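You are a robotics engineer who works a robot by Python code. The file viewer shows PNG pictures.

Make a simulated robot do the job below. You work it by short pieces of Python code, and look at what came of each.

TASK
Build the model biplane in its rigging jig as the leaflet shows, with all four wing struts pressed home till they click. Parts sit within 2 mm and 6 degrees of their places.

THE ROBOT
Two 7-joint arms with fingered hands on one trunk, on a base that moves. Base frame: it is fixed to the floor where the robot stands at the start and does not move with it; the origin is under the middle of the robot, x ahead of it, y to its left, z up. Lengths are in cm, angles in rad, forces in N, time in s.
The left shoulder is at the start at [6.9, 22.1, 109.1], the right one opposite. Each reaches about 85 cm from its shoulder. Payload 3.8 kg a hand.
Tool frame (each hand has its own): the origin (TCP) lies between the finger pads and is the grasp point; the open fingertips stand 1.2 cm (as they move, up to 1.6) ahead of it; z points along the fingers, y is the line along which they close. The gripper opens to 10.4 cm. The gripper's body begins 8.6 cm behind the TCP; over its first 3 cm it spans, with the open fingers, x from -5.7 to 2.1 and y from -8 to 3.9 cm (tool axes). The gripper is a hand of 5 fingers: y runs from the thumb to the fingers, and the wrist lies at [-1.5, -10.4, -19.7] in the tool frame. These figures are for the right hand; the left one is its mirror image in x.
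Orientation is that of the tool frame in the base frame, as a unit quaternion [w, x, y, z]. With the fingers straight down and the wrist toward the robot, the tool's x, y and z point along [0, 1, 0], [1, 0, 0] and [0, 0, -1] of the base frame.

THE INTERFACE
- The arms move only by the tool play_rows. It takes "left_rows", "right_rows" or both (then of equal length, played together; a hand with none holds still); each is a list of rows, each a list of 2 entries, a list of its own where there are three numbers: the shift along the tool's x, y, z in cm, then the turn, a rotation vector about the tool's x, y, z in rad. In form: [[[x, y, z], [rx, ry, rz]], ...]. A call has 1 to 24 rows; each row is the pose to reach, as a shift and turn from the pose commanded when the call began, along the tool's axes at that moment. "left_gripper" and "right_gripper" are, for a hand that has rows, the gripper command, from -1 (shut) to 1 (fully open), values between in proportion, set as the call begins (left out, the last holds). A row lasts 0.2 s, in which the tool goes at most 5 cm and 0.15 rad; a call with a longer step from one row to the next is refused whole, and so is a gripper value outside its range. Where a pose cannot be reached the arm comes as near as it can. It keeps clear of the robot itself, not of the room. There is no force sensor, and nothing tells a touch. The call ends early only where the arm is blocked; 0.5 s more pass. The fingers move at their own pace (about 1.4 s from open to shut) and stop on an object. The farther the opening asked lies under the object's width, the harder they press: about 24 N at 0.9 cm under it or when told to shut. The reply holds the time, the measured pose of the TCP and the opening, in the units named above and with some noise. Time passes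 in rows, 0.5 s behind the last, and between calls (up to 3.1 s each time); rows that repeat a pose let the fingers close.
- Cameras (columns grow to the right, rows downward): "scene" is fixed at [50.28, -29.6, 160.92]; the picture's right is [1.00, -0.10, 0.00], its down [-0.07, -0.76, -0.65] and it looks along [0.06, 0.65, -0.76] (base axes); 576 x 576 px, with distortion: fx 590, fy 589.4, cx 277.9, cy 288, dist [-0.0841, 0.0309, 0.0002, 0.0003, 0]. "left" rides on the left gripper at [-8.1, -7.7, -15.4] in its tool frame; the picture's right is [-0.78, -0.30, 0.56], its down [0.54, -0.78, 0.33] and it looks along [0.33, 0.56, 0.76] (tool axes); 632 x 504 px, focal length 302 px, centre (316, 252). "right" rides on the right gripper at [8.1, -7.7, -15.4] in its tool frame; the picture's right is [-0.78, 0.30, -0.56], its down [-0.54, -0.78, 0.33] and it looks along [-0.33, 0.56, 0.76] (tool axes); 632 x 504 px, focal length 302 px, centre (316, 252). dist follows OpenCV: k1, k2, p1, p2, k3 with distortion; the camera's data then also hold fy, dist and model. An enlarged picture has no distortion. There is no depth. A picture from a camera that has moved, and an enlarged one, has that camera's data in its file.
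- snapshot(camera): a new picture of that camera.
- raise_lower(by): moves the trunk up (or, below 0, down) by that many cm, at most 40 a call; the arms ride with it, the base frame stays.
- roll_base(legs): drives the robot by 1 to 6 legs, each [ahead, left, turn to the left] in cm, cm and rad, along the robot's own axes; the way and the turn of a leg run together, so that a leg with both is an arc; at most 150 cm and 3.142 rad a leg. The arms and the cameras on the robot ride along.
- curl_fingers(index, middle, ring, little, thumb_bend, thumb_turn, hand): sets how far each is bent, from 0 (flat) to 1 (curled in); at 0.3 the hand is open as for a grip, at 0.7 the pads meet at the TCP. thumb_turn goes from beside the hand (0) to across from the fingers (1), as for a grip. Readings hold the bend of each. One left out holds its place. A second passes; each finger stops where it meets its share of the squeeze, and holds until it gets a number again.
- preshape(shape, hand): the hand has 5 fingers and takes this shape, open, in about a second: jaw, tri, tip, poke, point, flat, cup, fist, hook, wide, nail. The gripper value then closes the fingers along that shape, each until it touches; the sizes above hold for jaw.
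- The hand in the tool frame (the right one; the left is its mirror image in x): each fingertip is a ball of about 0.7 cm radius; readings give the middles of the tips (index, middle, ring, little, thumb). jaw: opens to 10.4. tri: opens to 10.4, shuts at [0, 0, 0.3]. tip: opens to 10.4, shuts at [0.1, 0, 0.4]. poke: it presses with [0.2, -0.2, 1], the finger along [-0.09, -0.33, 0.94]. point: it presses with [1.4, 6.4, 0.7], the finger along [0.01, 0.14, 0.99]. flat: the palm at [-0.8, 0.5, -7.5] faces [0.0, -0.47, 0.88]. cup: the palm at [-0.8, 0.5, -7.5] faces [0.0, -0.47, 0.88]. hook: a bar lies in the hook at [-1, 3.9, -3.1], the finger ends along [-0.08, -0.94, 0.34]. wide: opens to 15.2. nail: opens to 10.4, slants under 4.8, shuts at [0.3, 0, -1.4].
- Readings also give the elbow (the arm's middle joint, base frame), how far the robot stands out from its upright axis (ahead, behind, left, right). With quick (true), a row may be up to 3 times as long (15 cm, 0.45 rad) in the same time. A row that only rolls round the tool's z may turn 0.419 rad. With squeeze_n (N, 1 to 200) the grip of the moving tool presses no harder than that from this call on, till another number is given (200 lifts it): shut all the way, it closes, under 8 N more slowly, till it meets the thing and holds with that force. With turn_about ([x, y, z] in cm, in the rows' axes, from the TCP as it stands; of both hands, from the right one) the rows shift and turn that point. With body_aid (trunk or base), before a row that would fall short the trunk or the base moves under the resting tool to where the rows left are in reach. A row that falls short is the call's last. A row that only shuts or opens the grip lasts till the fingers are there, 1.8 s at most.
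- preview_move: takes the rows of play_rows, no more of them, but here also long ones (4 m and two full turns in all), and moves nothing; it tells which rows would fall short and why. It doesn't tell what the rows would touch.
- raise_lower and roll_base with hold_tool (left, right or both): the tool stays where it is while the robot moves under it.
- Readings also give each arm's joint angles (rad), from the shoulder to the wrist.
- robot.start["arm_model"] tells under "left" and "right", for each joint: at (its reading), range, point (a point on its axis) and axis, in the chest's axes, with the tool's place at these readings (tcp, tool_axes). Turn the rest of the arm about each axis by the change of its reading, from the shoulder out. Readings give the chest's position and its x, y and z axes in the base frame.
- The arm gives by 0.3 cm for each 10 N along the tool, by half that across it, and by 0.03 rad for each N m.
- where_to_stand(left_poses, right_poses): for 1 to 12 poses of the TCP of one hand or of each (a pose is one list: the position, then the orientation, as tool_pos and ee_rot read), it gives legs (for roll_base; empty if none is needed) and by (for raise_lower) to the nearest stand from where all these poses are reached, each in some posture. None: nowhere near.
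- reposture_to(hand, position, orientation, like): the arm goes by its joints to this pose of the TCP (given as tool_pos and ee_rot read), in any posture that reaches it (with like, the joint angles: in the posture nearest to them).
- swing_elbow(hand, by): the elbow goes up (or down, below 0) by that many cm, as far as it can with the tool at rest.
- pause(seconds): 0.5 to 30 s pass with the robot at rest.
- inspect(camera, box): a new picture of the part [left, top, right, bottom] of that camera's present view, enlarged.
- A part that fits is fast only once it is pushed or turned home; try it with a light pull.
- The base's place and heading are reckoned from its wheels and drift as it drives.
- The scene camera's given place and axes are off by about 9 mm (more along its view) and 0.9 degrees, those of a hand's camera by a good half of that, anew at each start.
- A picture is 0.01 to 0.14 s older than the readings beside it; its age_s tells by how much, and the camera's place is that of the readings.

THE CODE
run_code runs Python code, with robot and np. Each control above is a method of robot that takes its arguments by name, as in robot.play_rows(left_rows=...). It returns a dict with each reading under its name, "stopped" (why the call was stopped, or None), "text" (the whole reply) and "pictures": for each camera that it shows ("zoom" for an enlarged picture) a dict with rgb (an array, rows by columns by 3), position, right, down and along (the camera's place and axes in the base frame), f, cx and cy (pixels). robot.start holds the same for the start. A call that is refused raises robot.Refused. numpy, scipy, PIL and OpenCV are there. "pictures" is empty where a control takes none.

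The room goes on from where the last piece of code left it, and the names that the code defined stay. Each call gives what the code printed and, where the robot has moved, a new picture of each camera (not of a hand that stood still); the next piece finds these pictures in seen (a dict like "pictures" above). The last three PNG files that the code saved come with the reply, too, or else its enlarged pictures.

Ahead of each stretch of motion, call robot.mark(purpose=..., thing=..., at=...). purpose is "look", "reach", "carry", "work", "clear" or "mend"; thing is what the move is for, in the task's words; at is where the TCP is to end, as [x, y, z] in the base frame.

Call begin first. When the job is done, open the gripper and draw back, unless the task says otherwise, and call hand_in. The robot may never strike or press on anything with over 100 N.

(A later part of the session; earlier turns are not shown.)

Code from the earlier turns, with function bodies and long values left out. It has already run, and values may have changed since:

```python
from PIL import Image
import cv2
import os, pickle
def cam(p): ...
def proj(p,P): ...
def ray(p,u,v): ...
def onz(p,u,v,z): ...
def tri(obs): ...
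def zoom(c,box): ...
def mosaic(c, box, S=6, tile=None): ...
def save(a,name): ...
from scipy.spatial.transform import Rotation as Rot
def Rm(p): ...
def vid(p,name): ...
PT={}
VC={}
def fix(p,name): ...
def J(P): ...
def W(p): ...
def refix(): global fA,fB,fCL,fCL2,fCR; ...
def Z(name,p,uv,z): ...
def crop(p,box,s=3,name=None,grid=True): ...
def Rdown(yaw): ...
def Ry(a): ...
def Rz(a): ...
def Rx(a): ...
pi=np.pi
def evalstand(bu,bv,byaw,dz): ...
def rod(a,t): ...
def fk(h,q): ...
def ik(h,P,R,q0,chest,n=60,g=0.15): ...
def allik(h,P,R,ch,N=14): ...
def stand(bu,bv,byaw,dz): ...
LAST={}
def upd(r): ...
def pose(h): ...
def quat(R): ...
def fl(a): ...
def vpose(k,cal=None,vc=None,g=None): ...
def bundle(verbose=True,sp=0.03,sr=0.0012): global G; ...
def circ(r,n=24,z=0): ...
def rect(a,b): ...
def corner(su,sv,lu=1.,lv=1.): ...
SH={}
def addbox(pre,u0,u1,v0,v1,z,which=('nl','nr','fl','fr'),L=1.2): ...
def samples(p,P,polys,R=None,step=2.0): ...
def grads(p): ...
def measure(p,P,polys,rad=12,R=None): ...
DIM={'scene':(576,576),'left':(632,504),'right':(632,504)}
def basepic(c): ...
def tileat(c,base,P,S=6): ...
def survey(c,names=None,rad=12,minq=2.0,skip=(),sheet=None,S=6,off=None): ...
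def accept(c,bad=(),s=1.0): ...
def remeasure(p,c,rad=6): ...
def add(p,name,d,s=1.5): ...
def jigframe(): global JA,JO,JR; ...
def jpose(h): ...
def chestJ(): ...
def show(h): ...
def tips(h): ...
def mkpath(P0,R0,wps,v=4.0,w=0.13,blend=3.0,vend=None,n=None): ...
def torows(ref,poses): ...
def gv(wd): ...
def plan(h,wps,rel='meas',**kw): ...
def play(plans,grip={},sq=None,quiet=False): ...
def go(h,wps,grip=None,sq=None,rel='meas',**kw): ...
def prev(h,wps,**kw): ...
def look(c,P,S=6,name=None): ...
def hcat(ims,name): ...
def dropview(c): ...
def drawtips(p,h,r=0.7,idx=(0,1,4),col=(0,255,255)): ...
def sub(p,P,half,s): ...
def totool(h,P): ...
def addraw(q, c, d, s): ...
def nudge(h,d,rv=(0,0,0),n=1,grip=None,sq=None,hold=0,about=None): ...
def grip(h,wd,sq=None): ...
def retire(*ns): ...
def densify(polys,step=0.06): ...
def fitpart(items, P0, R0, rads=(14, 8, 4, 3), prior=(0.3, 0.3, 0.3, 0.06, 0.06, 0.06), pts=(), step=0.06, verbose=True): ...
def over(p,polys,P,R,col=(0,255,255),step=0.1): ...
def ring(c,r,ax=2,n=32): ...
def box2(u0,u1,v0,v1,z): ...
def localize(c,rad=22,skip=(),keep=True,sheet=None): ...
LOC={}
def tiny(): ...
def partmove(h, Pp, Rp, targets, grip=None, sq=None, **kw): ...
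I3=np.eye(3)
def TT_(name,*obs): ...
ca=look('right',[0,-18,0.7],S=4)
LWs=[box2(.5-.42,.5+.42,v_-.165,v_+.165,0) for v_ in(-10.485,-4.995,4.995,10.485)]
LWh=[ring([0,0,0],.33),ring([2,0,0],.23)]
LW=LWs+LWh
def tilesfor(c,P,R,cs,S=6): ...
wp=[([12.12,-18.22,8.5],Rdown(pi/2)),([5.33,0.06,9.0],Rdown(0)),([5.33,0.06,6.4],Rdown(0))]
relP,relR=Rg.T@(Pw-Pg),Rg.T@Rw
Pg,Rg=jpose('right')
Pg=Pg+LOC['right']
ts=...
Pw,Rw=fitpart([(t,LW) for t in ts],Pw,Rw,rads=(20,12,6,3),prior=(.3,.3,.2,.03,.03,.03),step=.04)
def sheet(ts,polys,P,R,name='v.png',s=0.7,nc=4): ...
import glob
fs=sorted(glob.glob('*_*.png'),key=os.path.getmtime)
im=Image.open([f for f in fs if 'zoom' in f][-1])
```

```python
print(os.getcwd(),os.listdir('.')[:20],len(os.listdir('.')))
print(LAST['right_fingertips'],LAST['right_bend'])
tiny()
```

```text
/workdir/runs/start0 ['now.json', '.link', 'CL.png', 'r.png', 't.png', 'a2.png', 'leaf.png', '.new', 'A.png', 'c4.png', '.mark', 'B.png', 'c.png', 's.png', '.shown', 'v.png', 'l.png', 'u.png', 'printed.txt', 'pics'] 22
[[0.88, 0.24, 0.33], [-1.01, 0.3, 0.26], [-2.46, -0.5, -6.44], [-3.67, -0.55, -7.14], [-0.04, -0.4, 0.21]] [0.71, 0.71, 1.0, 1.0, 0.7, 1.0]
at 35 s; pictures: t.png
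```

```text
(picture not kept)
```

View /workdir/runs/start0

```text
254M	/workdir/runs/start0
2.0M	/workdir/runs/start0/A.png
1.9M	/workdir/runs/start0/B.png
2.6M	/workdir/runs/start0/CL.png
2.0M	/workdir/runs/start0/CL2.png
3.3M	/workdir/runs/start0/CR.png
856K	/workdir/runs/start0/a2.png
916K	/workdir/runs/start0/c.png
1.7M	/workdir/runs/start0/c4.png
132K	/workdir/runs/start0/l.png
3.2M	/workdir/runs/start0/leaf.png
4.0K	/workdir/runs/start0/now.json
178M	/workdir/runs/start0/pics
4.0K	/workdir/runs/start0/pics/000_left.json
488K	/workdir/runs/start0/pics/000_left.png
4.0K	/workdir/runs/start0/pics/000_right.json
428K	/workdir/runs/start0/pics/000_right.png
4.0K	/workdir/runs/start0/pics/000_scene.json
476K	/workdir/runs/start0/pics/000_scene.png
4.0K	/workdir/runs/start0/pics/001_left.json
480K	/workdir/runs/start0/pics/001_left.png
4.0K	/workdir/runs/start0/pics/001_right.json
424K	/workdir/runs/start0/pics/001_right.png
4.0K	/workdir/runs/start0/pics/001_scene.json
476K	/workdir/runs/start0/pics/001_scene.png
4.0K	/workdir/runs/start0/pics/002_zoom.json
480K	/workdir/runs/start0/pics/002_zoom.png
4.0K	/workdir/runs/start0/pics/003_scene.json
476K	/workdir/runs/start0/pics/003_scene.png
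4.0K	/workdir/runs/start0/pics/004_zoom.json
348K	/workdir/runs/start0/pics/004_zoom.png
4.0K	/workdir/runs/start0/pics/005_zoom.json
436K	/workdir/runs/start0/pics/005_zoom.png
4.0K	/workdir/runs/start0/pics/006_zoom.json
480K	/workdir/runs/start0/pics/006_zoom.png
4.0K	/workdir/runs/start0/pics/007_zoom.json
388K	/workdir/runs/start0/pics/007_zoom.png
4.0K	/workdir/runs/start0/pics/008_zoom.json
400K	/workdir/runs/start0/pics/008_zoom.png
4.0K	/workdir/runs/start0/pics/009_zoom.json
452K	/workdir/runs/start0/pics/009_zoom.png
4.0K	/workdir/runs/start0/pics/010_zoom.json
504K	/workdir/runs/start0/pics/010_zoom.png
4.0K	/workdir/runs/start0/pics/011_zoom.json
440K	/workdir/runs/start0/pics/011_zoom.png
4.0K	/workdir/runs/start0/pics/012_zoom.json
356K	/workdir/runs/start0/pics/012_zoom.png
4.0K	/workdir/runs/start0/pics/013_zoom.json
424K	/workdir/runs/start0/pics/013_zoom.png
4.0K	/workdir/runs/start0/pics/014_zoom.json
460K	/workdir/runs/start0/pics/014_zoom.png
4.0K	/workdir/runs/start0/pics/015_zoom.json
416K	/workdir/runs/start0/pics/015_zoom.png
4.0K	/workdir/runs/start0/pics/016_zoom.json
300K	/workdir/runs/start0/pics/016_zoom.png
4.0K	/workdir/runs/start0/pics/017_zoom.json
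336K	/workdir/runs/start0/pics/017_zoom.png
4.0K	/workdir/runs/start0/pics/018_zoom.json
380K	/workdir/runs/start0/pics/018_zoom.png
4.0K	/workdir/runs/start0/pics/019_zoom.json
336K	/workdir/runs/start0/pics/019_zoom.png
4.0K	/workdir/runs/start0/pics/020_scene.json
476K	/workdir/runs/start0/pics/020_scene.png
4.0K	/workdir/runs/start0/pics/021_zoom.json
368K	/workdir/runs/start0/pics/021_zoom.png
4.0K	/workdir/runs/start0/pics/022_zoom.json
388K	/workdir/runs/start0/pics/022_zoom.png
4.0K	/workdir/runs/start0/pics/023_zoom.json
376K	/workdir/runs/start0/pics/023_zoom.png
4.0K	/workdir/runs/start0/pics/024_zoom.json
380K	/workdir/runs/start0/pics/024_zoom.png
4.0K	/workdir/runs/start0/pics/025_zoom.json
368K	/workdir/runs/start0/pics/025_zoom.png
4.0K	/workdir/runs/start0/pics/026_zoom.json
356K	/workdir/runs/start0/pics/026_zoom.png
4.0K	/workdir/runs/start0/pics/027_zoom.json
388K	/workdir/runs/start0/pics/027_zoom.png
4.0K	/workdir/runs/start0/pics/028_zoom.json
380K	/workdir/runs/start0/pics/028_zoom.png
4.0K	/workdir/runs/start0/pics/029_zoom.json
336K	/workdir/runs/start0/pics/029_zoom.png
4.0K	/workdir/runs/start0/pics/030_zoom.json
460K	/workdir/runs/start0/pics/030_zoom.png
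4.0K	/workdir/runs/start0/pics/031_zoom.json
484K	/workdir/runs/start0/pics/031_zoom.png
4.0K	/workdir/runs/start0/pics/032_zoom.json
424K	/workdir/runs/start0/pics/032_zoom.png
4.0K	/workdir/runs/start0/pics/033_scene.json
476K	/workdir/runs/start0/pics/033_scene.png
4.0K	/workdir/runs/start0/pics/034_zoom.json
372K	/workdir/runs/start0/pics/034_zoom.png
4.0K	/workdir/runs/start0/pics/035_zoom.json
372K	/workdir/runs/start0/pics/035_zoom.png
4.0K	/workdir/runs/start0/pics/036_zoom.json
376K	/workdir/runs/start0/pics/036_zoom.png
4.0K	/workdir/runs/start0/pics/037_zoom.json
372K	/workdir/runs/start0/pics/037_zoom.png
4.0K	/workdir/runs/start0/pics/038_zoom.json
416K	/workdir/runs/start0/pics/038_zoom.png
4.0K	/workdir/runs/start0/pics/039_zoom.json
392K	/workdir/runs/start0/pics/039_zoom.png
4.0K	/workdir/runs/start0/pics/040_zoom.json
396K	/workdir/runs/start0/pics/040_zoom.png
4.0K	/workdir/runs/start0/pics/041_zoom.json
396K	/workdir/runs/start0/pics/041_zoom.png
4.0K	/workdir/runs/start0/pics/042_zoom.json
364K	/workdir/runs/start0/pics/042_zoom.png
4.0K	/workdir/runs/start0/pics/043_left.json
480K	/workdir/runs/start0/pics/043_left.png
4.0K	/workdir/runs/start0/pics/044_zoom.json
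436K	/workdir/runs/start0/pics/044_zoom.png
4.0K	/workdir/runs/start0/pics/045_zoom.json
380K	/workdir/runs/start0/pics/045_zoom.png
4.0K	/workdir/runs/start0/pics/046_zoom.json
380K	/workdir/runs/start0/pics/046_zoom.png
4.0K	/workdir/runs/start0/pics/047_zoom.json
364K	/workdir/runs/start0/pics/047_zoom.png
4.0K	/workdir/runs/start0/pics/048_zoom.json
360K	/workdir/runs/start0/pics/048_zoom.png
4.0K	/workdir/runs/start0/pics/049_zoom.json
392K	/workdir/runs/start0/pics/049_zoom.png
4.0K	/workdir/runs/start0/pics/050_zoom.json
336K	/workdir/runs/start0/pics/050_zoom.png
4.0K	/workdir/runs/start0/pics/051_zoom.json
356K	/workdir/runs/start0/pics/051_zoom.png
4.0K	/workdir/runs/start0/pics/052_zoom.json
360K	/workdir/runs/start0/pics/052_zoom.png
4.0K	/workdir/runs/start0/pics/053_zoom.json
360K	/workdir/runs/start0/pics/053_zoom.png
4.0K	/workdir/runs/start0/pics/054_zoom.json
356K	/workdir/runs/start0/pics/054_zoom.png
4.0K	/workdir/runs/start0/pics/055_zoom.json
356K	/workdir/runs/start0/pics/055_zoom.png
4.0K	/workdir/runs/start0/pics/056_left.json
484K	/workdir/runs/start0/pics/056_left.png
4.0K	/workdir/runs/start0/pics/057_zoom.json
444K	/workdir/runs/start0/pics/057_zoom.png
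4.0K	/workdir/runs/start0/pics/058_zoom.json
432K	/workdir/runs/start0/pics/058_zoom.png
4.0K	/workdir/runs/start0/pics/059_zoom.json
384K	/workdir/runs/start0/pics/059_zoom.png
4.0K	/workdir/runs/start0/pics/060_zoom.json
396K	/workdir/runs/start0/pics/060_zoom.png
4.0K	/workdir/runs/start0/pics/061_zoom.json
384K	/workdir/runs/start0/pics/061_zoom.png
4.0K	/workdir/runs/start0/pics/062_zoom.json
344K	/workdir/runs/start0/pics/062_zoom.png
4.0K	/workdir/runs/start0/pics/063_zoom.json
376K	/workdir/runs/start0/pics/063_zoom.png
4.0K	/workdir/runs/start0/pics/064_zoom.json
396K	/workdir/runs/start0/pics/064_zoom.png
4.0K	/workdir/runs/start0/pics/065_zoom.json
356K	/workdir/runs/start0/pics/065_zoom.png
4.0K	/workdir/runs/start0/pics/066_right.json
424K	/workdir/runs/start0/pics/066_right.png
4.0K	/workdir/runs/start0/pics/067_zoom.json
372K	/workdir/runs/start0/pics/067_zoom.png
4.0K	/workdir/runs/start0/pics/068_zoom.json
316K	/workdir/runs/start0/pics/068_zoom.png
4.0K	/workdir/runs/start0/pics/069_zoom.json
300K	/workdir/runs/start0/pics/069_zoom.png
4.0K	/workdir/runs/start0/pics/070_zoom.json
336K	/workdir/runs/start0/pics/070_zoom.png
4.0K	/workdir/runs/start0/pics/071_zoom.json
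320K	/workdir/runs/start0/pics/071_zoom.png
4.0K	/workdir/runs/start0/pics/072_zoom.json
444K	/workdir/runs/start0/pics/072_zoom.png
4.0K	/workdir/runs/start0/pics/073_zoom.json
348K	/workdir/runs/start0/pics/073_zoom.png
4.0K	/workdir/runs/start0/pics/074_zoom.json
324K	/workdir/runs/start0/pics/074_zoom.png
4.0K	/workdir/runs/start0/pics/075_zoom.json
340K	/workdir/runs/start0/pics/075_zoom.png
4.0K	/workdir/runs/start0/pics/076_zoom.json
324K	/workdir/runs/start0/pics/076_zoom.png
4.0K	/workdir/runs/start0/pics/077_zoom.json
436K	/workdir/runs/start0/pics/077_zoom.png
4.0K	/workdir/runs/start0/pics/078_zoom.json
372K	/workdir/runs/start0/pics/078_zoom.png
4.0K	/workdir/runs/start0/pics/079_zoom.json
376K	/workdir/runs/start0/pics/079_zoom.png
4.0K	/workdir/runs/start0/pics/080_zoom.json
< truncated lines 183-764 >
304K	/workdir/runs/start0/pics/370_zoom.png
4.0K	/workdir/runs/start0/pics/371_zoom.json
312K	/workdir/runs/start0/pics/371_zoom.png
4.0K	/workdir/runs/start0/pics/372_zoom.json
348K	/workdir/runs/start0/pics/372_zoom.png
4.0K	/workdir/runs/start0/pics/373_zoom.json
348K	/workdir/runs/start0/pics/373_zoom.png
4.0K	/workdir/runs/start0/pics/374_zoom.json
348K	/workdir/runs/start0/pics/374_zoom.png
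4.0K	/workdir/runs/start0/pics/375_zoom.json
332K	/workdir/runs/start0/pics/375_zoom.png
4.0K	/workdir/runs/start0/pics/376_zoom.json
316K	/workdir/runs/start0/pics/376_zoom.png
4.0K	/workdir/runs/start0/pics/377_zoom.json
328K	/workdir/runs/start0/pics/377_zoom.png
4.0K	/workdir/runs/start0/pics/378_zoom.json
356K	/workdir/runs/start0/pics/378_zoom.png
4.0K	/workdir/runs/start0/pics/379_zoom.json
344K	/workdir/runs/start0/pics/379_zoom.png
4.0K	/workdir/runs/start0/pics/380_zoom.json
348K	/workdir/runs/start0/pics/380_zoom.png
4.0K	/workdir/runs/start0/pics/381_zoom.json
320K	/workdir/runs/start0/pics/381_zoom.png
4.0K	/workdir/runs/start0/pics/382_right.json
452K	/workdir/runs/start0/pics/382_right.png
4.0K	/workdir/runs/start0/pics/383_zoom.json
372K	/workdir/runs/start0/pics/383_zoom.png
4.0K	/workdir/runs/start0/pics/384_left.json
480K	/workdir/runs/start0/pics/384_left.png
4.0K	/workdir/runs/start0/pics/385_zoom.json
432K	/workdir/runs/start0/pics/385_zoom.png
4.0K	/workdir/runs/start0/pics/386_left.json
484K	/workdir/runs/start0/pics/386_left.png
4.0K	/workdir/runs/start0/pics/386_right.json
456K	/workdir/runs/start0/pics/386_right.png
4.0K	/workdir/runs/start0/pics/386_scene.json
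484K	/workdir/runs/start0/pics/386_scene.png
4.0K	/workdir/runs/start0/pics/388_right.json
456K	/workdir/runs/start0/pics/388_right.png
4.0K	/workdir/runs/start0/pics/389_zoom.json
348K	/workdir/runs/start0/pics/389_zoom.png
4.0K	/workdir/runs/start0/pics/390_zoom.json
380K	/workdir/runs/start0/pics/390_zoom.png
4.0K	/workdir/runs/start0/pics/391_zoom.json
364K	/workdir/runs/start0/pics/391_zoom.png
4.0K	/workdir/runs/start0/pics/392_zoom.json
324K	/workdir/runs/start0/pics/392_zoom.png
4.0K	/workdir/runs/start0/pics/393_zoom.json
344K	/workdir/runs/start0/pics/393_zoom.png
4.0K	/workdir/runs/start0/pics/394_zoom.json
304K	/workdir/runs/start0/pics/394_zoom.png
4.0K	/workdir/runs/start0/pics/395_zoom.json
312K	/workdir/runs/start0/pics/395_zoom.png
4.0K	/workdir/runs/start0/pics/396_zoom.json
348K	/workdir/runs/start0/pics/396_zoom.png
4.0K	/workdir/runs/start0/pics/397_zoom.json
356K	/workdir/runs/start0/pics/397_zoom.png
4.0K	/workdir/runs/start0/pics/398_zoom.json
328K	/workdir/runs/start0/pics/398_zoom.png
4.0K	/workdir/runs/start0/pics/399_zoom.json
344K	/workdir/runs/start0/pics/399_zoom.png
4.0K	/workdir/runs/start0/pics/400_zoom.json
324K	/workdir/runs/start0/pics/400_zoom.png
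4.0K	/workdir/runs/start0/pics/401_right.json
456K	/workdir/runs/start0/pics/401_right.png
4.0K	/workdir/runs/start0/pics/402_zoom.json
348K	/workdir/runs/start0/pics/402_zoom.png
4.0K	/workdir/runs/start0/pics/403_zoom.json
356K	/workdir/runs/start0/pics/403_zoom.png
4.0K	/workdir/runs/start0/pics/404_zoom.json
352K	/workdir/runs/start0/pics/404_zoom.png
4.0K	/workdir/runs/start0/pics/405_zoom.json
328K	/workdir/runs/start0/pics/405_zoom.png
4.0K	/workdir/runs/start0/pics/406_left.json
492K	/workdir/runs/start0/pics/406_left.png
4.0K	/workdir/runs/start0/pics/407_zoom.json
420K	/workdir/runs/start0/pics/407_zoom.png
4.0K	/workdir/runs/start0/pics/408_zoom.json
388K	/workdir/runs/start0/pics/408_zoom.png
4.0K	/workdir/runs/start0/pics/409_left.json
480K	/workdir/runs/start0/pics/409_left.png
4.0K	/workdir/runs/start0/pics/409_right.json
456K	/workdir/runs/start0/pics/409_right.png
4.0K	/workdir/runs/start0/pics/409_scene.json
484K	/workdir/runs/start0/pics/409_scene.png
4.0K	/workdir/runs/start0/pics/412_right.json
452K	/workdir/runs/start0/pics/412_right.png
4.0K	/workdir/runs/start0/pics/413_zoom.json
372K	/workdir/runs/start0/pics/413_zoom.png
4.0K	/workdir/runs/start0/pics/414_zoom.json
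316K	/workdir/runs/start0/pics/414_zoom.png
4.0K	/workdir/runs/start0/pics/415_zoom.json
308K	/workdir/runs/start0/pics/415_zoom.png
4.0K	/workdir/runs/start0/pics/416_zoom.json
316K	/workdir/runs/start0/pics/416_zoom.png
4.0K	/workdir/runs/start0/pics/417_zoom.json
320K	/workdir/runs/start0/pics/417_zoom.png
4.0K	/workdir/runs/start0/pics/418_zoom.json
340K	/workdir/runs/start0/pics/418_zoom.png
4.0K	/workdir/runs/start0/pics/419_zoom.json
368K	/workdir/runs/start0/pics/419_zoom.png
4.0K	/workdir/runs/start0/pics/420_zoom.json
312K	/workdir/runs/start0/pics/420_zoom.png
4.0K	/workdir/runs/start0/pics/421_zoom.json
300K	/workdir/runs/start0/pics/421_zoom.png
4.0K	/workdir/runs/start0/pics/422_zoom.json
328K	/workdir/runs/start0/pics/422_zoom.png
4.0K	/workdir/runs/start0/pics/423_zoom.json
336K	/workdir/runs/start0/pics/423_zoom.png
4.0K	/workdir/runs/start0/pics/424_zoom.json
336K	/workdir/runs/start0/pics/424_zoom.png
4.0K	/workdir/runs/start0/pics/425_zoom.json
348K	/workdir/runs/start0/pics/425_zoom.png
4.0K	/workdir/runs/start0/pics/426_zoom.json
368K	/workdir/runs/start0/pics/426_zoom.png
4.0K	/workdir/runs/start0/pics/427_zoom.json
304K	/workdir/runs/start0/pics/427_zoom.png
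4.0K	/workdir/runs/start0/pics/428_zoom.json
300K	/workdir/runs/start0/pics/428_zoom.png
4.0K	/workdir/runs/start0/pics/429_zoom.json
340K	/workdir/runs/start0/pics/429_zoom.png
4.0K	/workdir/runs/start0/pics/430_zoom.json
344K	/workdir/runs/start0/pics/430_zoom.png
4.0K	/workdir/runs/start0/pics/431_left.json
472K	/workdir/runs/start0/pics/431_left.png
4.0K	/workdir/runs/start0/pics/432_zoom.json
368K	/workdir/runs/start0/pics/432_zoom.png
4.0K	/workdir/runs/start0/pics/433_zoom.json
372K	/workdir/runs/start0/pics/433_zoom.png
4.0K	/workdir/runs/start0/pics/434_zoom.json
392K	/workdir/runs/start0/pics/434_zoom.png
4.0K	/workdir/runs/start0/pics/435_zoom.json
344K	/workdir/runs/start0/pics/435_zoom.png
4.0K	/workdir/runs/start0/pics/436_zoom.json
324K	/workdir/runs/start0/pics/436_zoom.png
4.0K	/workdir/runs/start0/pics/437_zoom.json
360K	/workdir/runs/start0/pics/437_zoom.png
4.0K	/workdir/runs/start0/pics/438_zoom.json
364K	/workdir/runs/start0/pics/438_zoom.png
4.0K	/workdir/runs/start0/pics/439_zoom.json
376K	/workdir/runs/start0/pics/439_zoom.png
4.0K	/workdir/runs/start0/pics/440_zoom.json
372K	/workdir/runs/start0/pics/440_zoom.png
4.0K	/workdir/runs/start0/pics/441_zoom.json
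368K	/workdir/runs/start0/pics/441_zoom.png
4.0K	/workdir/runs/start0/pics/442_zoom.json
384K	/workdir/runs/start0/pics/442_zoom.png
4.0K	/workdir/runs/start0/pics/443_right.json
460K	/workdir/runs/start0/pics/443_right.png
4.0K	/workdir/runs/start0/pics/444_zoom.json
300K	/workdir/runs/start0/pics/444_zoom.png
4.0K	/workdir/runs/start0/pics/445_zoom.json
324K	/workdir/runs/start0/pics/445_zoom.png
4.0K	/workdir/runs/start0/pics/446_zoom.json
372K	/workdir/runs/start0/pics/446_zoom.png
4.0K	/workdir/runs/start0/pics/447_zoom.json
332K	/workdir/runs/start0/pics/447_zoom.png
4.0K	/workdir/runs/start0/pics/448_left.json
480K	/workdir/runs/start0/pics/448_left.png
4.0K	/workdir/runs/start0/pics/449_zoom.json
384K	/workdir/runs/start0/pics/449_zoom.png
4.0K	/workdir/runs/start0/pics/450_zoom.json
408K	/workdir/runs/start0/pics/450_zoom.png
4.0K	/workdir/runs/start0/pics/451_scene.json
484K	/workdir/runs/start0/pics/451_scene.png
4.0K	/workdir/runs/start0/pics/452_zoom.json
396K	/workdir/runs/start0/pics/452_zoom.png
4.0K	/workdir/runs/start0/pics/453_zoom.json
376K	/workdir/runs/start0/pics/453_zoom.png
4.0K	/workdir/runs/start0/pics/454_left.json
472K	/workdir/runs/start0/pics/454_left.png
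4.0K	/workdir/runs/start0/pics/454_right.json
456K	/workdir/runs/start0/pics/454_right.png
4.0K	/workdir/runs/start0/pics/454_scene.json
484K	/workdir/runs/start0/pics/454_scene.png
0	/workdir/runs/start0/printed.txt
268K	/workdir/runs/start0/r.png
340K	/workdir/runs/start0/s.png
4.0K	/workdir/runs/start0/t.png
1.6M	/workdir/runs/start0/u.png
1.2M	/workdir/runs/start0/v.png
```

```python
ld=lambda n:np.array(Image.open(f'pics/{n}_zoom.png').convert('RGB'))
hcat([ld(404),ld(407),ld(385)],'v.png')
```

```text
at 35 s; pictures: v.png
```

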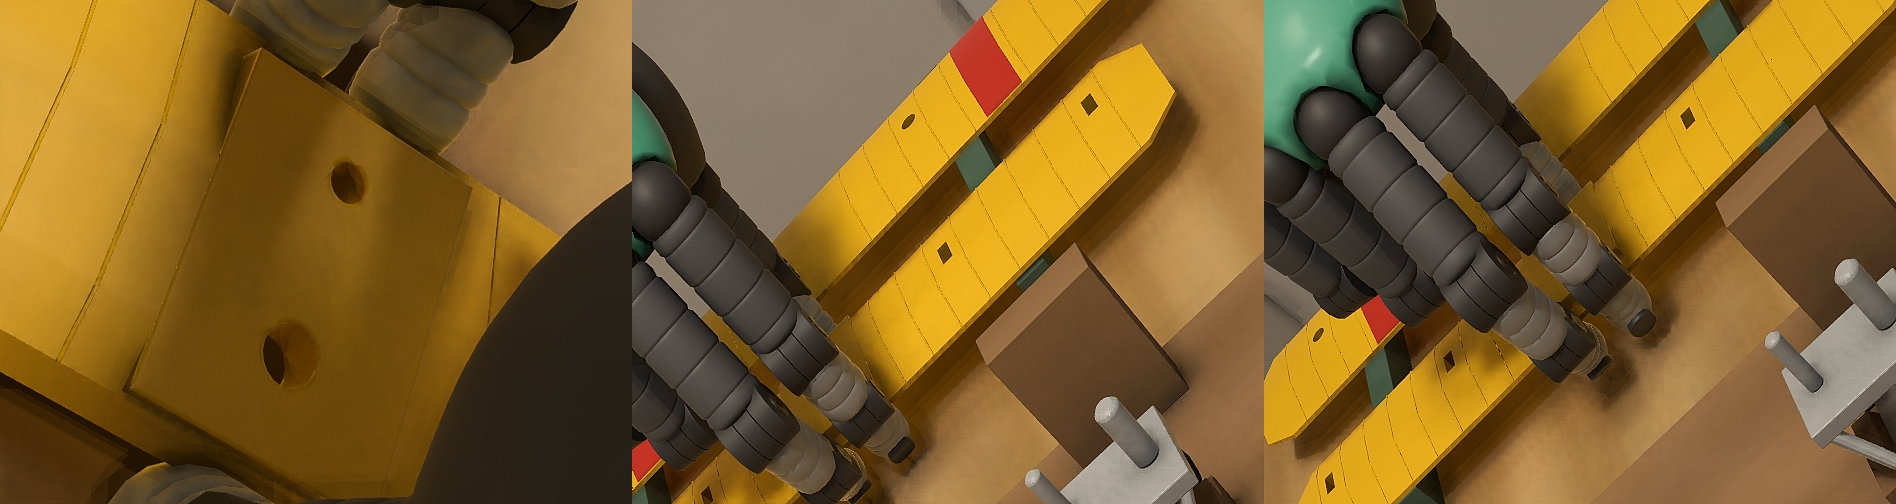

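```python
import json
def ldp(n,c='zoom'):
    j=json.load(open(f'pics/{n}_{c}.json'));j['rgb']=np.array(Image.open(f'pics/{n}_{c}.png').convert('RGB'));return j
ls=[]
for f in sorted(glob.glob('pics/*_zoom.json')):
    j=json.load(open(f))
    if 1490<j['f']<1530: ls.append((f[5:8],j['cx'],j['cy'],j['position']))
print(ls)
def common(p,f=1510,cx=260,cy=-40):
    s=f/p['f'];M=np.array([[s,0,cx-s*p['cx']],[0,s,cy-s*p['cy']]]);return cv2.warpAffine(p['rgb'],M,(520,480))
L_=[common(ldp(n[0])) for n in ls[1:5]]
gam=lambda a:(255*(a/255.)**0.6).astype(np.uint8)
for a in L_:
    for x in range(0,520,40): a[::4,x]=(0,255,255)
    for y in range(0,480,40): a[y,::4]=(0,255,255)
hcat([gam(L_[0]),gam(L_[1]),gam(L_[3])],'v.png')
Pw,Rw=np.array([12.157,-19.5,.99]),Rz(pi/2)
ts=tilesfor('scene',Pw,Rw,[[.5,7,0],[.5,-7,0]])
sheet(ts,LW,np.array([12.157,-19.228,.99]),Rw,name='l.png',s=1)
```

```text
[('241', 291.0, -74.9, [58.7, 35.98, 102.76]), ('250', 316.0, -74.9, [58.7, 35.84, 102.45]), ('253', 316.0, -74.9, [58.7, 35.84, 102.45]), ('256', 336.0, -64.9, [40.92, 18.31, 103.69]), ('295', 326.0, -59.9, [40.92, 18.31, 103.69]), ('302', 321.0, -64.9, [41.61, 18.63, 102.6]), ('328', 321.0, -74.9, [41.61, 18.63, 102.6]), ('362', 720.2, -174.7, [52.49, 4.06, 111.35])]
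at 35 s; pictures: v.png, l.png
```

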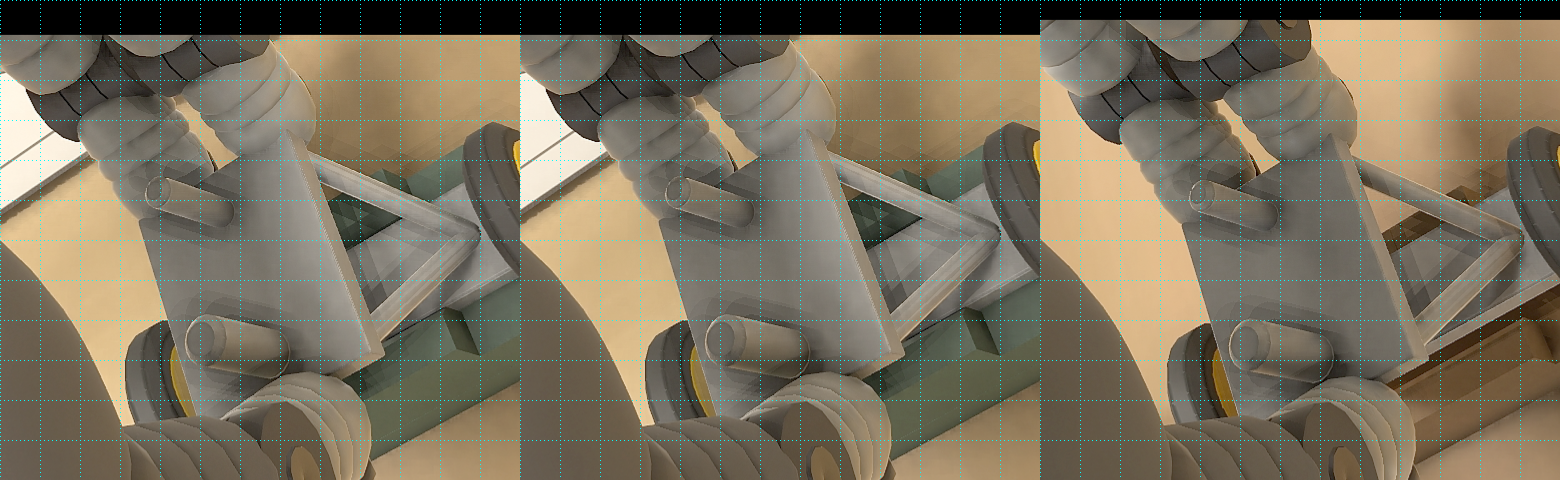

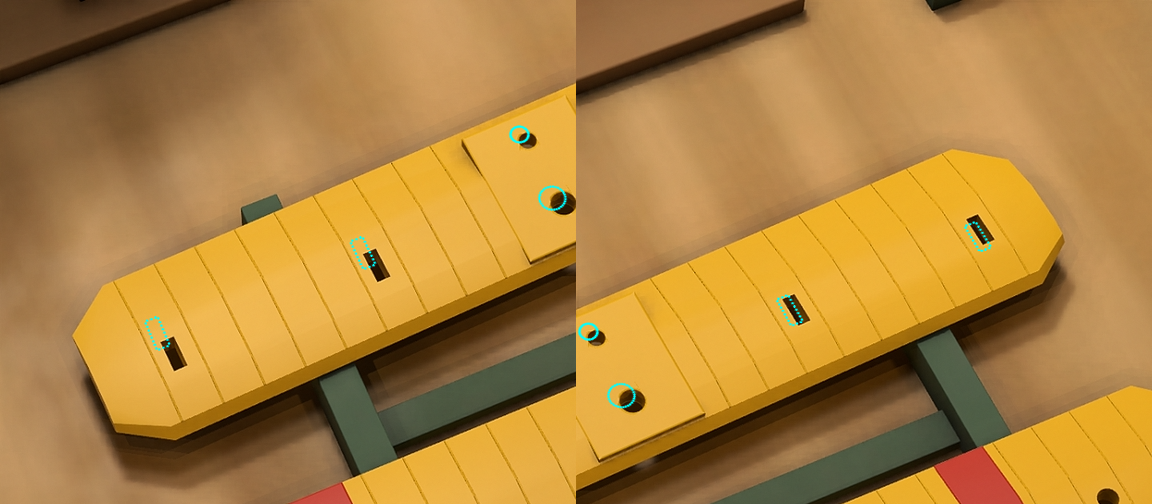

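```python
def fitfeat(ts,feats,P0,R0,rads=(20,6),prior=(.3,.3,.3,.05,.05,.05),minq=2.5,skip=()):
    # feats: list of (centre, polylines relative to it); shift-matching of each, then a pose fit
    x=np.zeros(6);P0=np.array(P0,float)
    def pl(x,X): return JO+(P0+x[:3]+X@(Rot.from_rotvec(x[3:]).as_matrix()@R0).T)@JR.T
    for rad in rads:
        ms=[];R=JR@Rot.from_rotvec(x[3:]).as_matrix()@R0
        for i,t in enumerate(ts):
            H_,W_=t['rgb'].shape[:2]
            for j,(c,po) in enumerate(feats):
                if (i,j) in skip: continue
                Pf=pl(x,np.array(c,float));u,v=proj(t,Pf)[0]
                if 40<u<W_-40 and 40<v<H_-40:
                    m,q=measure(t,Pf,po,rad,R)
                    if q>(minq if rad>6 else 2): ms.append((i,j,m,q))
        for cc in(8,3,1.5):
            def err(x): return np.array([proj(ts[i],pl(x,np.array(feats[j][0],float)))[0]-m for i,j,m,q in ms])
            def f(x):
                e=err(x);return np.concatenate([(e/np.sqrt(1+(e**2).sum(1,keepdims=True)/cc**2)).ravel(),x/np.array(prior)])
            s_=least_squares(f,x,x_scale=[1,1,1,.1,.1,.1]);x=s_.x
    R=Rot.from_rotvec(x[3:]).as_matrix()@R0
    print('part at',(P0+x[:3]).round(3),'yaw,pitch,roll',Rot.from_matrix(R).as_euler('ZYX').round(4),'sd',np.sqrt(np.diag(np.linalg.inv(s_.jac.T@s_.jac))).round(3))
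    print('   ',' '.join(f"{i}.{j}:{np.linalg.norm(e):.1f}" for (i,j,m,q),e in zip(ms,err(x))))
    return P0+x[:3],R
LWF=[([.5,v_,-0.005],rect(.84,.33)) for v_ in(-10.485,-4.995,4.995,10.485)]+[([0,0,0],circ(.33)),([2,0,0],circ(.23))]
old=[fix(cam(ldp(n)),'right') for n in(402,403,404,405)]
print(old[0]['position'],VC.get(vid(cam(ldp(402)),'right')))
Pw,Rw=fitfeat(old,LWF,[12.17,-19.3,1.0],Rz(pi/2))
sheet(old,LW,Pw,Rw,s=.8)
ts=tilesfor('scene',[12.3,-19.5,1],Rz(pi/2),[[.5,7,0],[.5,-7,0]])+tilesfor('left',[12.3,-19.5,1],Rz(pi/2),[[.5,-8,0],[.5,8,0]])+tilesfor('right',[12.3,-19.5,1],Rz(pi/2),[[.5,8,0]])
Pw,Rw=fitfeat(ts,LWF,[12.35,-19.45,.99],Rz(pi/2+.04),prior=(.3,.3,.01,.003,.003,.05))
```

```text
[52.7282  3.7639 99.0346] [ 0.0046 -0.129  -0.0189  0.0007  0.0011  0.0001]
part at [ 12.195 -19.32    1.001] yaw,pitch,roll [ 1.5663 -0.      0.0008] sd [0.066 0.112 0.244 0.05  0.018 0.008]
    1.2:0.0 3.0:0.0
part at [ 12.351 -19.475   0.988] yaw,pitch,roll [1.6108 0.     0.0002] sd [0.007 0.01  0.007 0.003 0.001 0.001]
    0.2:0.2 0.3:0.1 0.5:0.2 1.0:0.2 1.1:0.2 1.4:0.2 2.0:0.2 2.1:0.1 2.5:4.1 3.2:0.1 3.3:0.2 4.2:0.2 4.3:0.2
at 35 s; pictures: v.png
```

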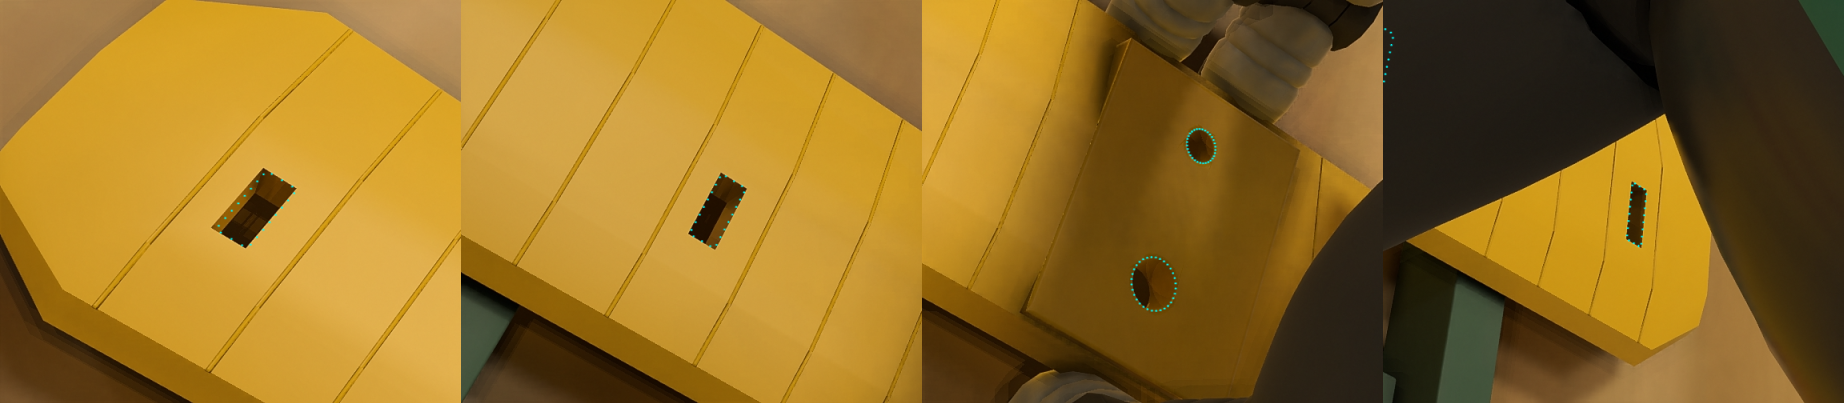

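```python
for t,cs in((old[0],[(263,169),(296,188),(246,247),(211,228)]),(old[1],[(261,173),(285,189),(253,249),(228,233)]),(old[3],[(249,183),(263,190),(257,247),(244,239)])):
    print([J(onz(t,u/.8,v/.8,JO[2]+.985)).round(2).tolist() for u,v in cs])
print([J(onz(ca,u,v,JO[2]+.985)).round(2).tolist() for u,v in[(383,302),(399,310),(372,346),(355,338)]])
for w3 in(.33,.38,.42):
    F=[([.5,v_,-0.005],rect(.86,w3 if abs(v_)>6 else .34)) for v_ in(-10.485,-4.995,4.995,10.485)]+LWF[4:]
    Pw_,Rw_=fitfeat(old,F,[12.19,-19.32,1.0],Rz(pi/2),rads=(14,10),minq=1.5)
o2=[fix(cam(ldp(n)),'left') for n in(407,408)]
for t in o2:
    for n in('uw3','uw4','uw1','PR_nl','PR_fr'):
        u,v=proj(t,PT[n])[0]
        if 30<u<600 and 30<v<470: m,q=measure(t,PT[n],SH[n],18);print(n,(m-[u,v]).round(1),round(q,1),end='; ')
    for j,(c,po) in enumerate(LWF[:4]):
        P_=W(np.array([12.157,-19.228,.99])+Rz(pi/2)@c);u,v=proj(t,P_)[0]
        if 30<u<600 and 30<v<470: m,q=measure(t,P_,po,18,JR@Rz(pi/2));print('slot',j,(m-[u,v]).round(1),round(q,1),'dz',(proj(t,P_+[0,0,.1])[0]-[u,v]).round(1),'dv',(proj(t,P_+JR@[0,-.1,0])[0]-[u,v]).round(1),end='; ')
    print()
tiny()
```

```text
[[1.51, -18.35, 0.98], [1.86, -18.34, 0.98], [1.86, -19.18, 0.98], [1.51, -19.19, 0.98]]
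[[7.05, -18.36, 0.98], [7.38, -18.37, 0.98], [7.37, -19.22, 0.98], [7.04, -19.21, 0.98]]
[[22.53, -18.46, 0.98], [22.85, -18.44, 0.98], [22.84, -19.29, 0.98], [22.54, -19.28, 0.98]]
[[1.5, -18.29, 0.98], [1.82, -18.28, 0.98], [1.83, -19.13, 0.98], [1.5, -19.14, 0.98]]
part at [ 12.189 -19.332   1.037] yaw,pitch,roll [1.5674 0.0102 0.0031] sd [0.005 0.007 0.016 0.011 0.002 0.001]
    0.3:0.1 1.2:0.2 2.4:0.2 2.5:0.1 3.0:0.1
part at [ 12.175 -19.348   1.072] yaw,pitch,roll [1.5684 0.0125 0.0052] sd [0.005 0.007 0.016 0.011 0.002 0.001]
    0.3:0.1 1.2:0.4 2.4:0.3 2.5:0.1 3.0:0.1
part at [ 12.158 -19.363   1.106] yaw,pitch,roll [1.5684 0.0149 0.005 ] sd [0.006 0.008 0.017 0.011 0.002 0.001]
    0.3:0.1 1.2:1.5 2.4:0.5 2.5:0.1 3.0:0.1
uw3 [-4.9  3.4] 7.9; PR_nl [-6.   3.5] 8.4; PR_fr [-5.9  2.3] 10.7; slot 2 [-8.9 -0.2] 8.6 dz [-2.4 -2.7] dv [-0.8 -1.6]; slot 3 [-9.2 -0.4] 9.2 dz [-2.3 -3. ] dv [-1.  -1.5]; 
uw1 [-5.2  2.4] 6.5; slot 0 [-7.3 -0.3] 7.5 dz [-2.7 -2. ] dv [-0.3 -1.8]; slot 1 [-7.9 -0.2] 6.4 dz [-2.6 -2.2] dv [-0.5 -1.8];
at 35 s; pictures: t.png
```

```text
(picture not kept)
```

```python
pa=fix(cam(ldp(299)),'right');pb=fix(cam(ldp(297)),'scene')
Tt=np.array([5.077,-0.021,5.437])+np.array([[-0.87,1.82,0.42],[0.91,1.85,0.41],[0,-2.36,0.25]])@(Ry(-0.0028)@Rdown(0)).T
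def drawballs(p,Tt,r=.7):
    q=dict(p);im=q['rgb']=gam(p['rgb']).copy()
    for c in Tt:
        c=W(c);d=c-p['position'];d/=np.linalg.norm(d);a=np.cross(d,[0,0,1]);a/=np.linalg.norm(a);b=np.cross(d,a);t=np.linspace(0,2*pi,50)[:,None]
        for x,y in np.vstack([proj(p,c+r*(np.cos(t)*a+np.sin(t)*b)),proj(p,c)]): cv2.circle(im,(int(round(x)),int(round(y))),1,(0,255,255),-1)
    return q
PL_=[box2(-1.6,1.6,-1.3,1.3,0),box2(-1.6,1.6,-1.3,1.3,-.35)]
qa=over(drawballs(crop(pa,[180,30,560,380],2),Tt),PL_,[4.876,-0.052,5.313],Ry(-.0255),col=(255,0,0));qb=over(drawballs(crop(pb,[130,170,430,340],3),Tt),PL_,[4.876,-0.052,5.313],Ry(-.0255),col=(255,0,0))
hcat([qa,qb],'v.png')
```

```text
at 35 s; pictures: v.png
```

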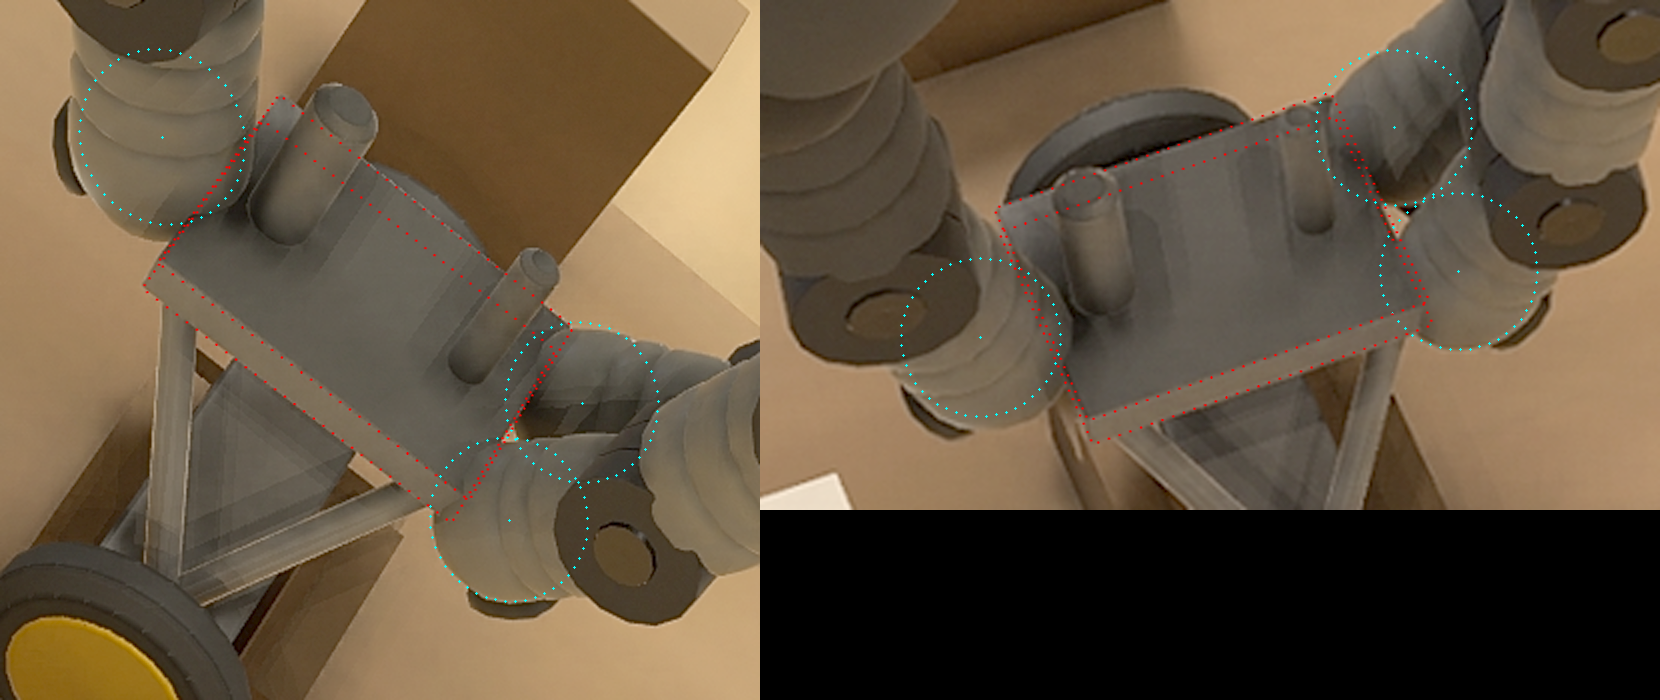

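```python
robot.mark(purpose='mend',thing='lower wing',at=fl(W([12.3,-18.5,0.3])))
r=go('right',[([5.3,0,10],Rdown(0)),([6.5,-4,10.5],Rdown(0))],rel='cmd',v=3,blend=1.5)
upd(robot.preshape(shape='nail',hand='right'));print(LAST['right_fingertips'],LAST['right_bend'])
r=go('right',[([7.5,-7,9],Rdown(0.15))],rel='cmd',grip=4.8,n=5)
print(LAST['right_fingertips'],LAST['right_bend'])
localize('left');localize('right')
TT=tips('right')
a=look('left',TT[[0,4]].mean(0)+[0,0,1]);b=look('scene',TT[[0,4]].mean(0));c=look('right',TT[[0,4]].mean(0),S=3.5)
hcat([drawballs(x,TT[[0,4]]) for x in(a,b,c)],'v.png')
```

```text
right J [ 6.473 -4.04  10.607] yaw 0.0004 z [-0.0012  0.0016 -1.    ] w 0.01 q [1.295, 0.684, -1.311, 2.019, 0.693, -1.511, 1.265] t 36.6
   rows 4 meas-cmd [-0.027 -0.04   0.107] [0.0016 0.0012 0.0004]
[[0.1, 5.83, 0.25], [-1.03, -0.34, -4.73], [-2.5, -0.74, -5.67], [-3.65, -0.78, -6.33], [0.02, -5.86, 0.18]] [0.32, 0.93, 0.96, 0.97, 0.34, 0.97]
right J [ 7.482 -7.087  9.027] yaw 0.1502 z [-0.0011  0.0043 -1.    ] w 5.18 q [1.257, 0.817, -1.3, 2.021, 0.742, -1.314, 1.066] t 39.1
   rows 5 meas-cmd [-0.018 -0.087  0.027] [0.0043 0.0011 0.0002]
[[0.05, 2.94, -1.19], [-0.89, -0.36, -4.77], [-2.53, -0.63, -5.57], [-3.58, -0.75, -6.23], [-0.01, -3.12, -1.14]] [0.61, 0.93, 0.95, 0.96, 0.38, 1.0]
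left located on 29 of 38 rms 0.44 TCP off [-0.056  0.027 -0.068] rot [-0.0007  0.0032 -0.0016] TP_nl TP_nr TP_fl TP_fr PL_nl PL_nr PL_fl PL_fr PR_nl PR_nr PR_fl PR_fr Hnr R2nl R2nr R2fl R2fr JNR JFR LBnl LBnr LBfl LBfr CFfl CNnl uw1 uw2 uw3 uw4
right located on 22 of 33 rms 0.73 TCP off [0.059 0.021 0.09 ] rot [0.0002 0.0008 0.0012] TP_nl TP_nr TP_fl TP_fr PL_nl PL_fl PR_nl PR_nr PR_fl PR_fr Hfr R2nl R2fl JFL LBnl LBnr LBfl LBfr CNnl uw3 tpB tpS
at 39 s; pictures: scene, right, v.png
```

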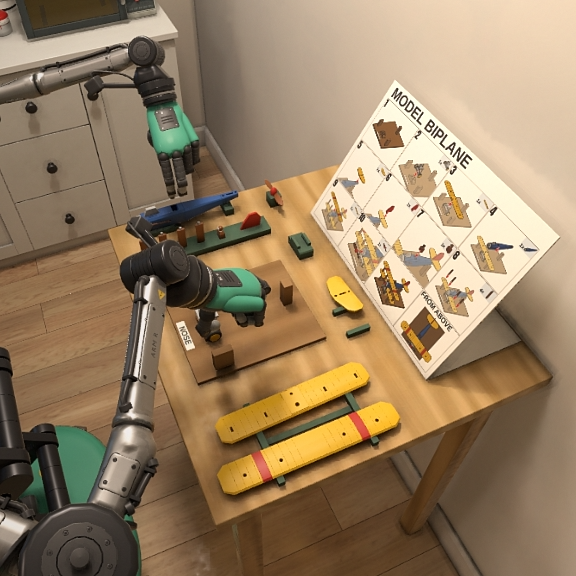

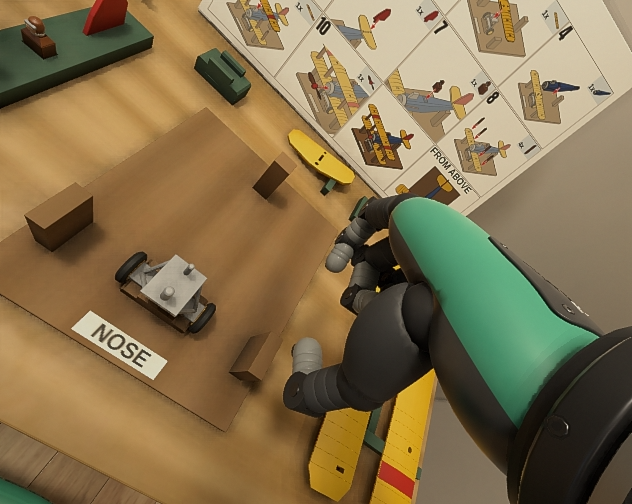

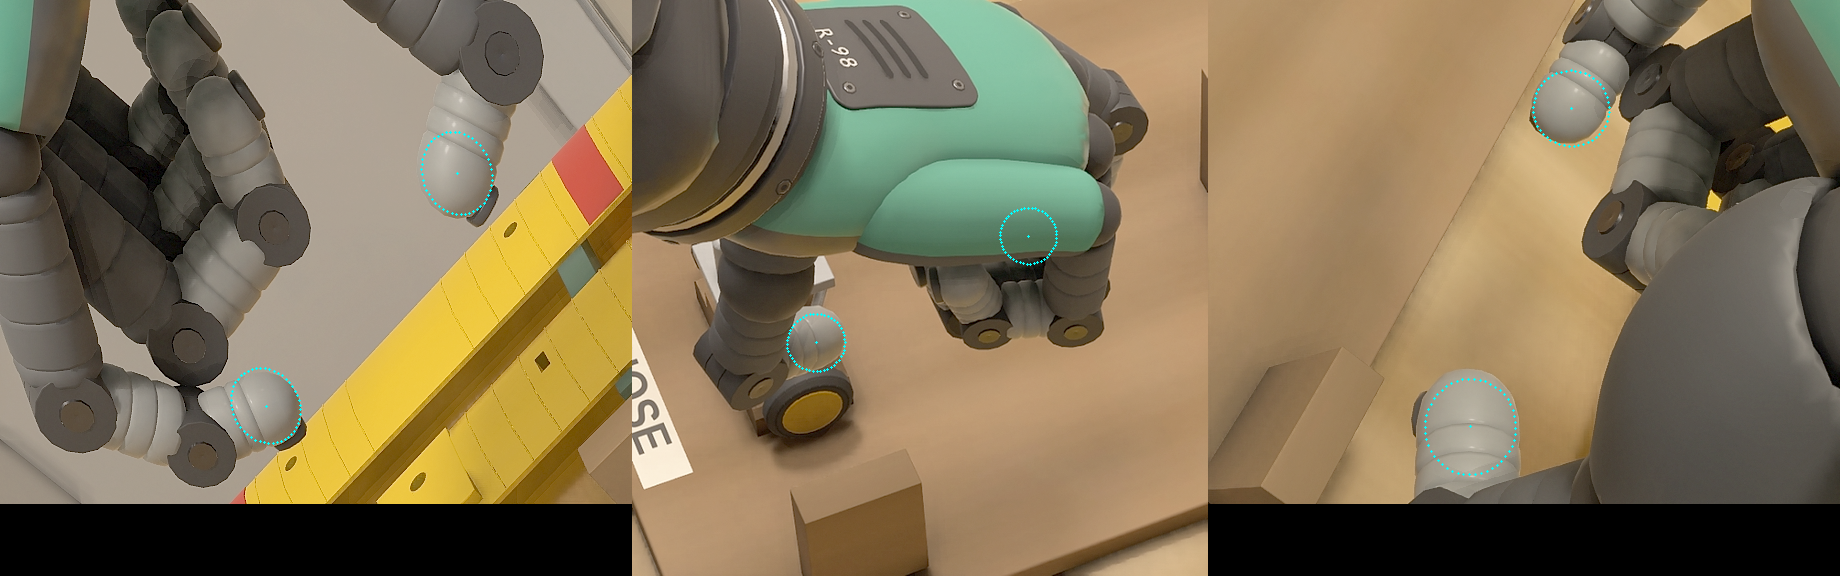

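```python
pa=fix(cam(ldp(383)),'right');pb=fix(cam(ldp(385)),'left')
Tt=np.array([[11.0045,-14.6189,0.2968],[12.8938,-14.4418,0.3696],[12.0109,-21.9249,0.4652]])+[-0.145,0.008,0.076]
qa=drawballs(crop(pa,[150,0,500,504],2),Tt);qb=drawballs(crop(pb,[230,200,450,420],4),Tt)
hcat([qa,qb],'v.png')
BAR=[np.array([[-5,.5,0],[5,.5,0]]),np.array([[-5,-.5,0],[5,-.5,0]])]
for z0 in(-.3,-.1):
    fitpart([(fB,BAR),(fCR,BAR),(fCL2,BAR[1:])],[13,-22.67,z0],I3,rads=(8,4,3),prior=(.01,.3,.3,.001,.001,.001))
```

```text
part at [ 13.    -22.667  -0.42 ] rot [-0.0002  0.0003  0.0004] sd [0.01  0.002 0.005 0.001 0.001 0.001] inl [1.0, 0.63, 1.0]
part at [ 13.    -22.668  -0.42 ] rot [-0.0002  0.0003  0.0003] sd [0.01  0.002 0.005 0.001 0.001 0.001] inl [1.0, 0.63, 1.0]
at 39 s; pictures: v.png
```

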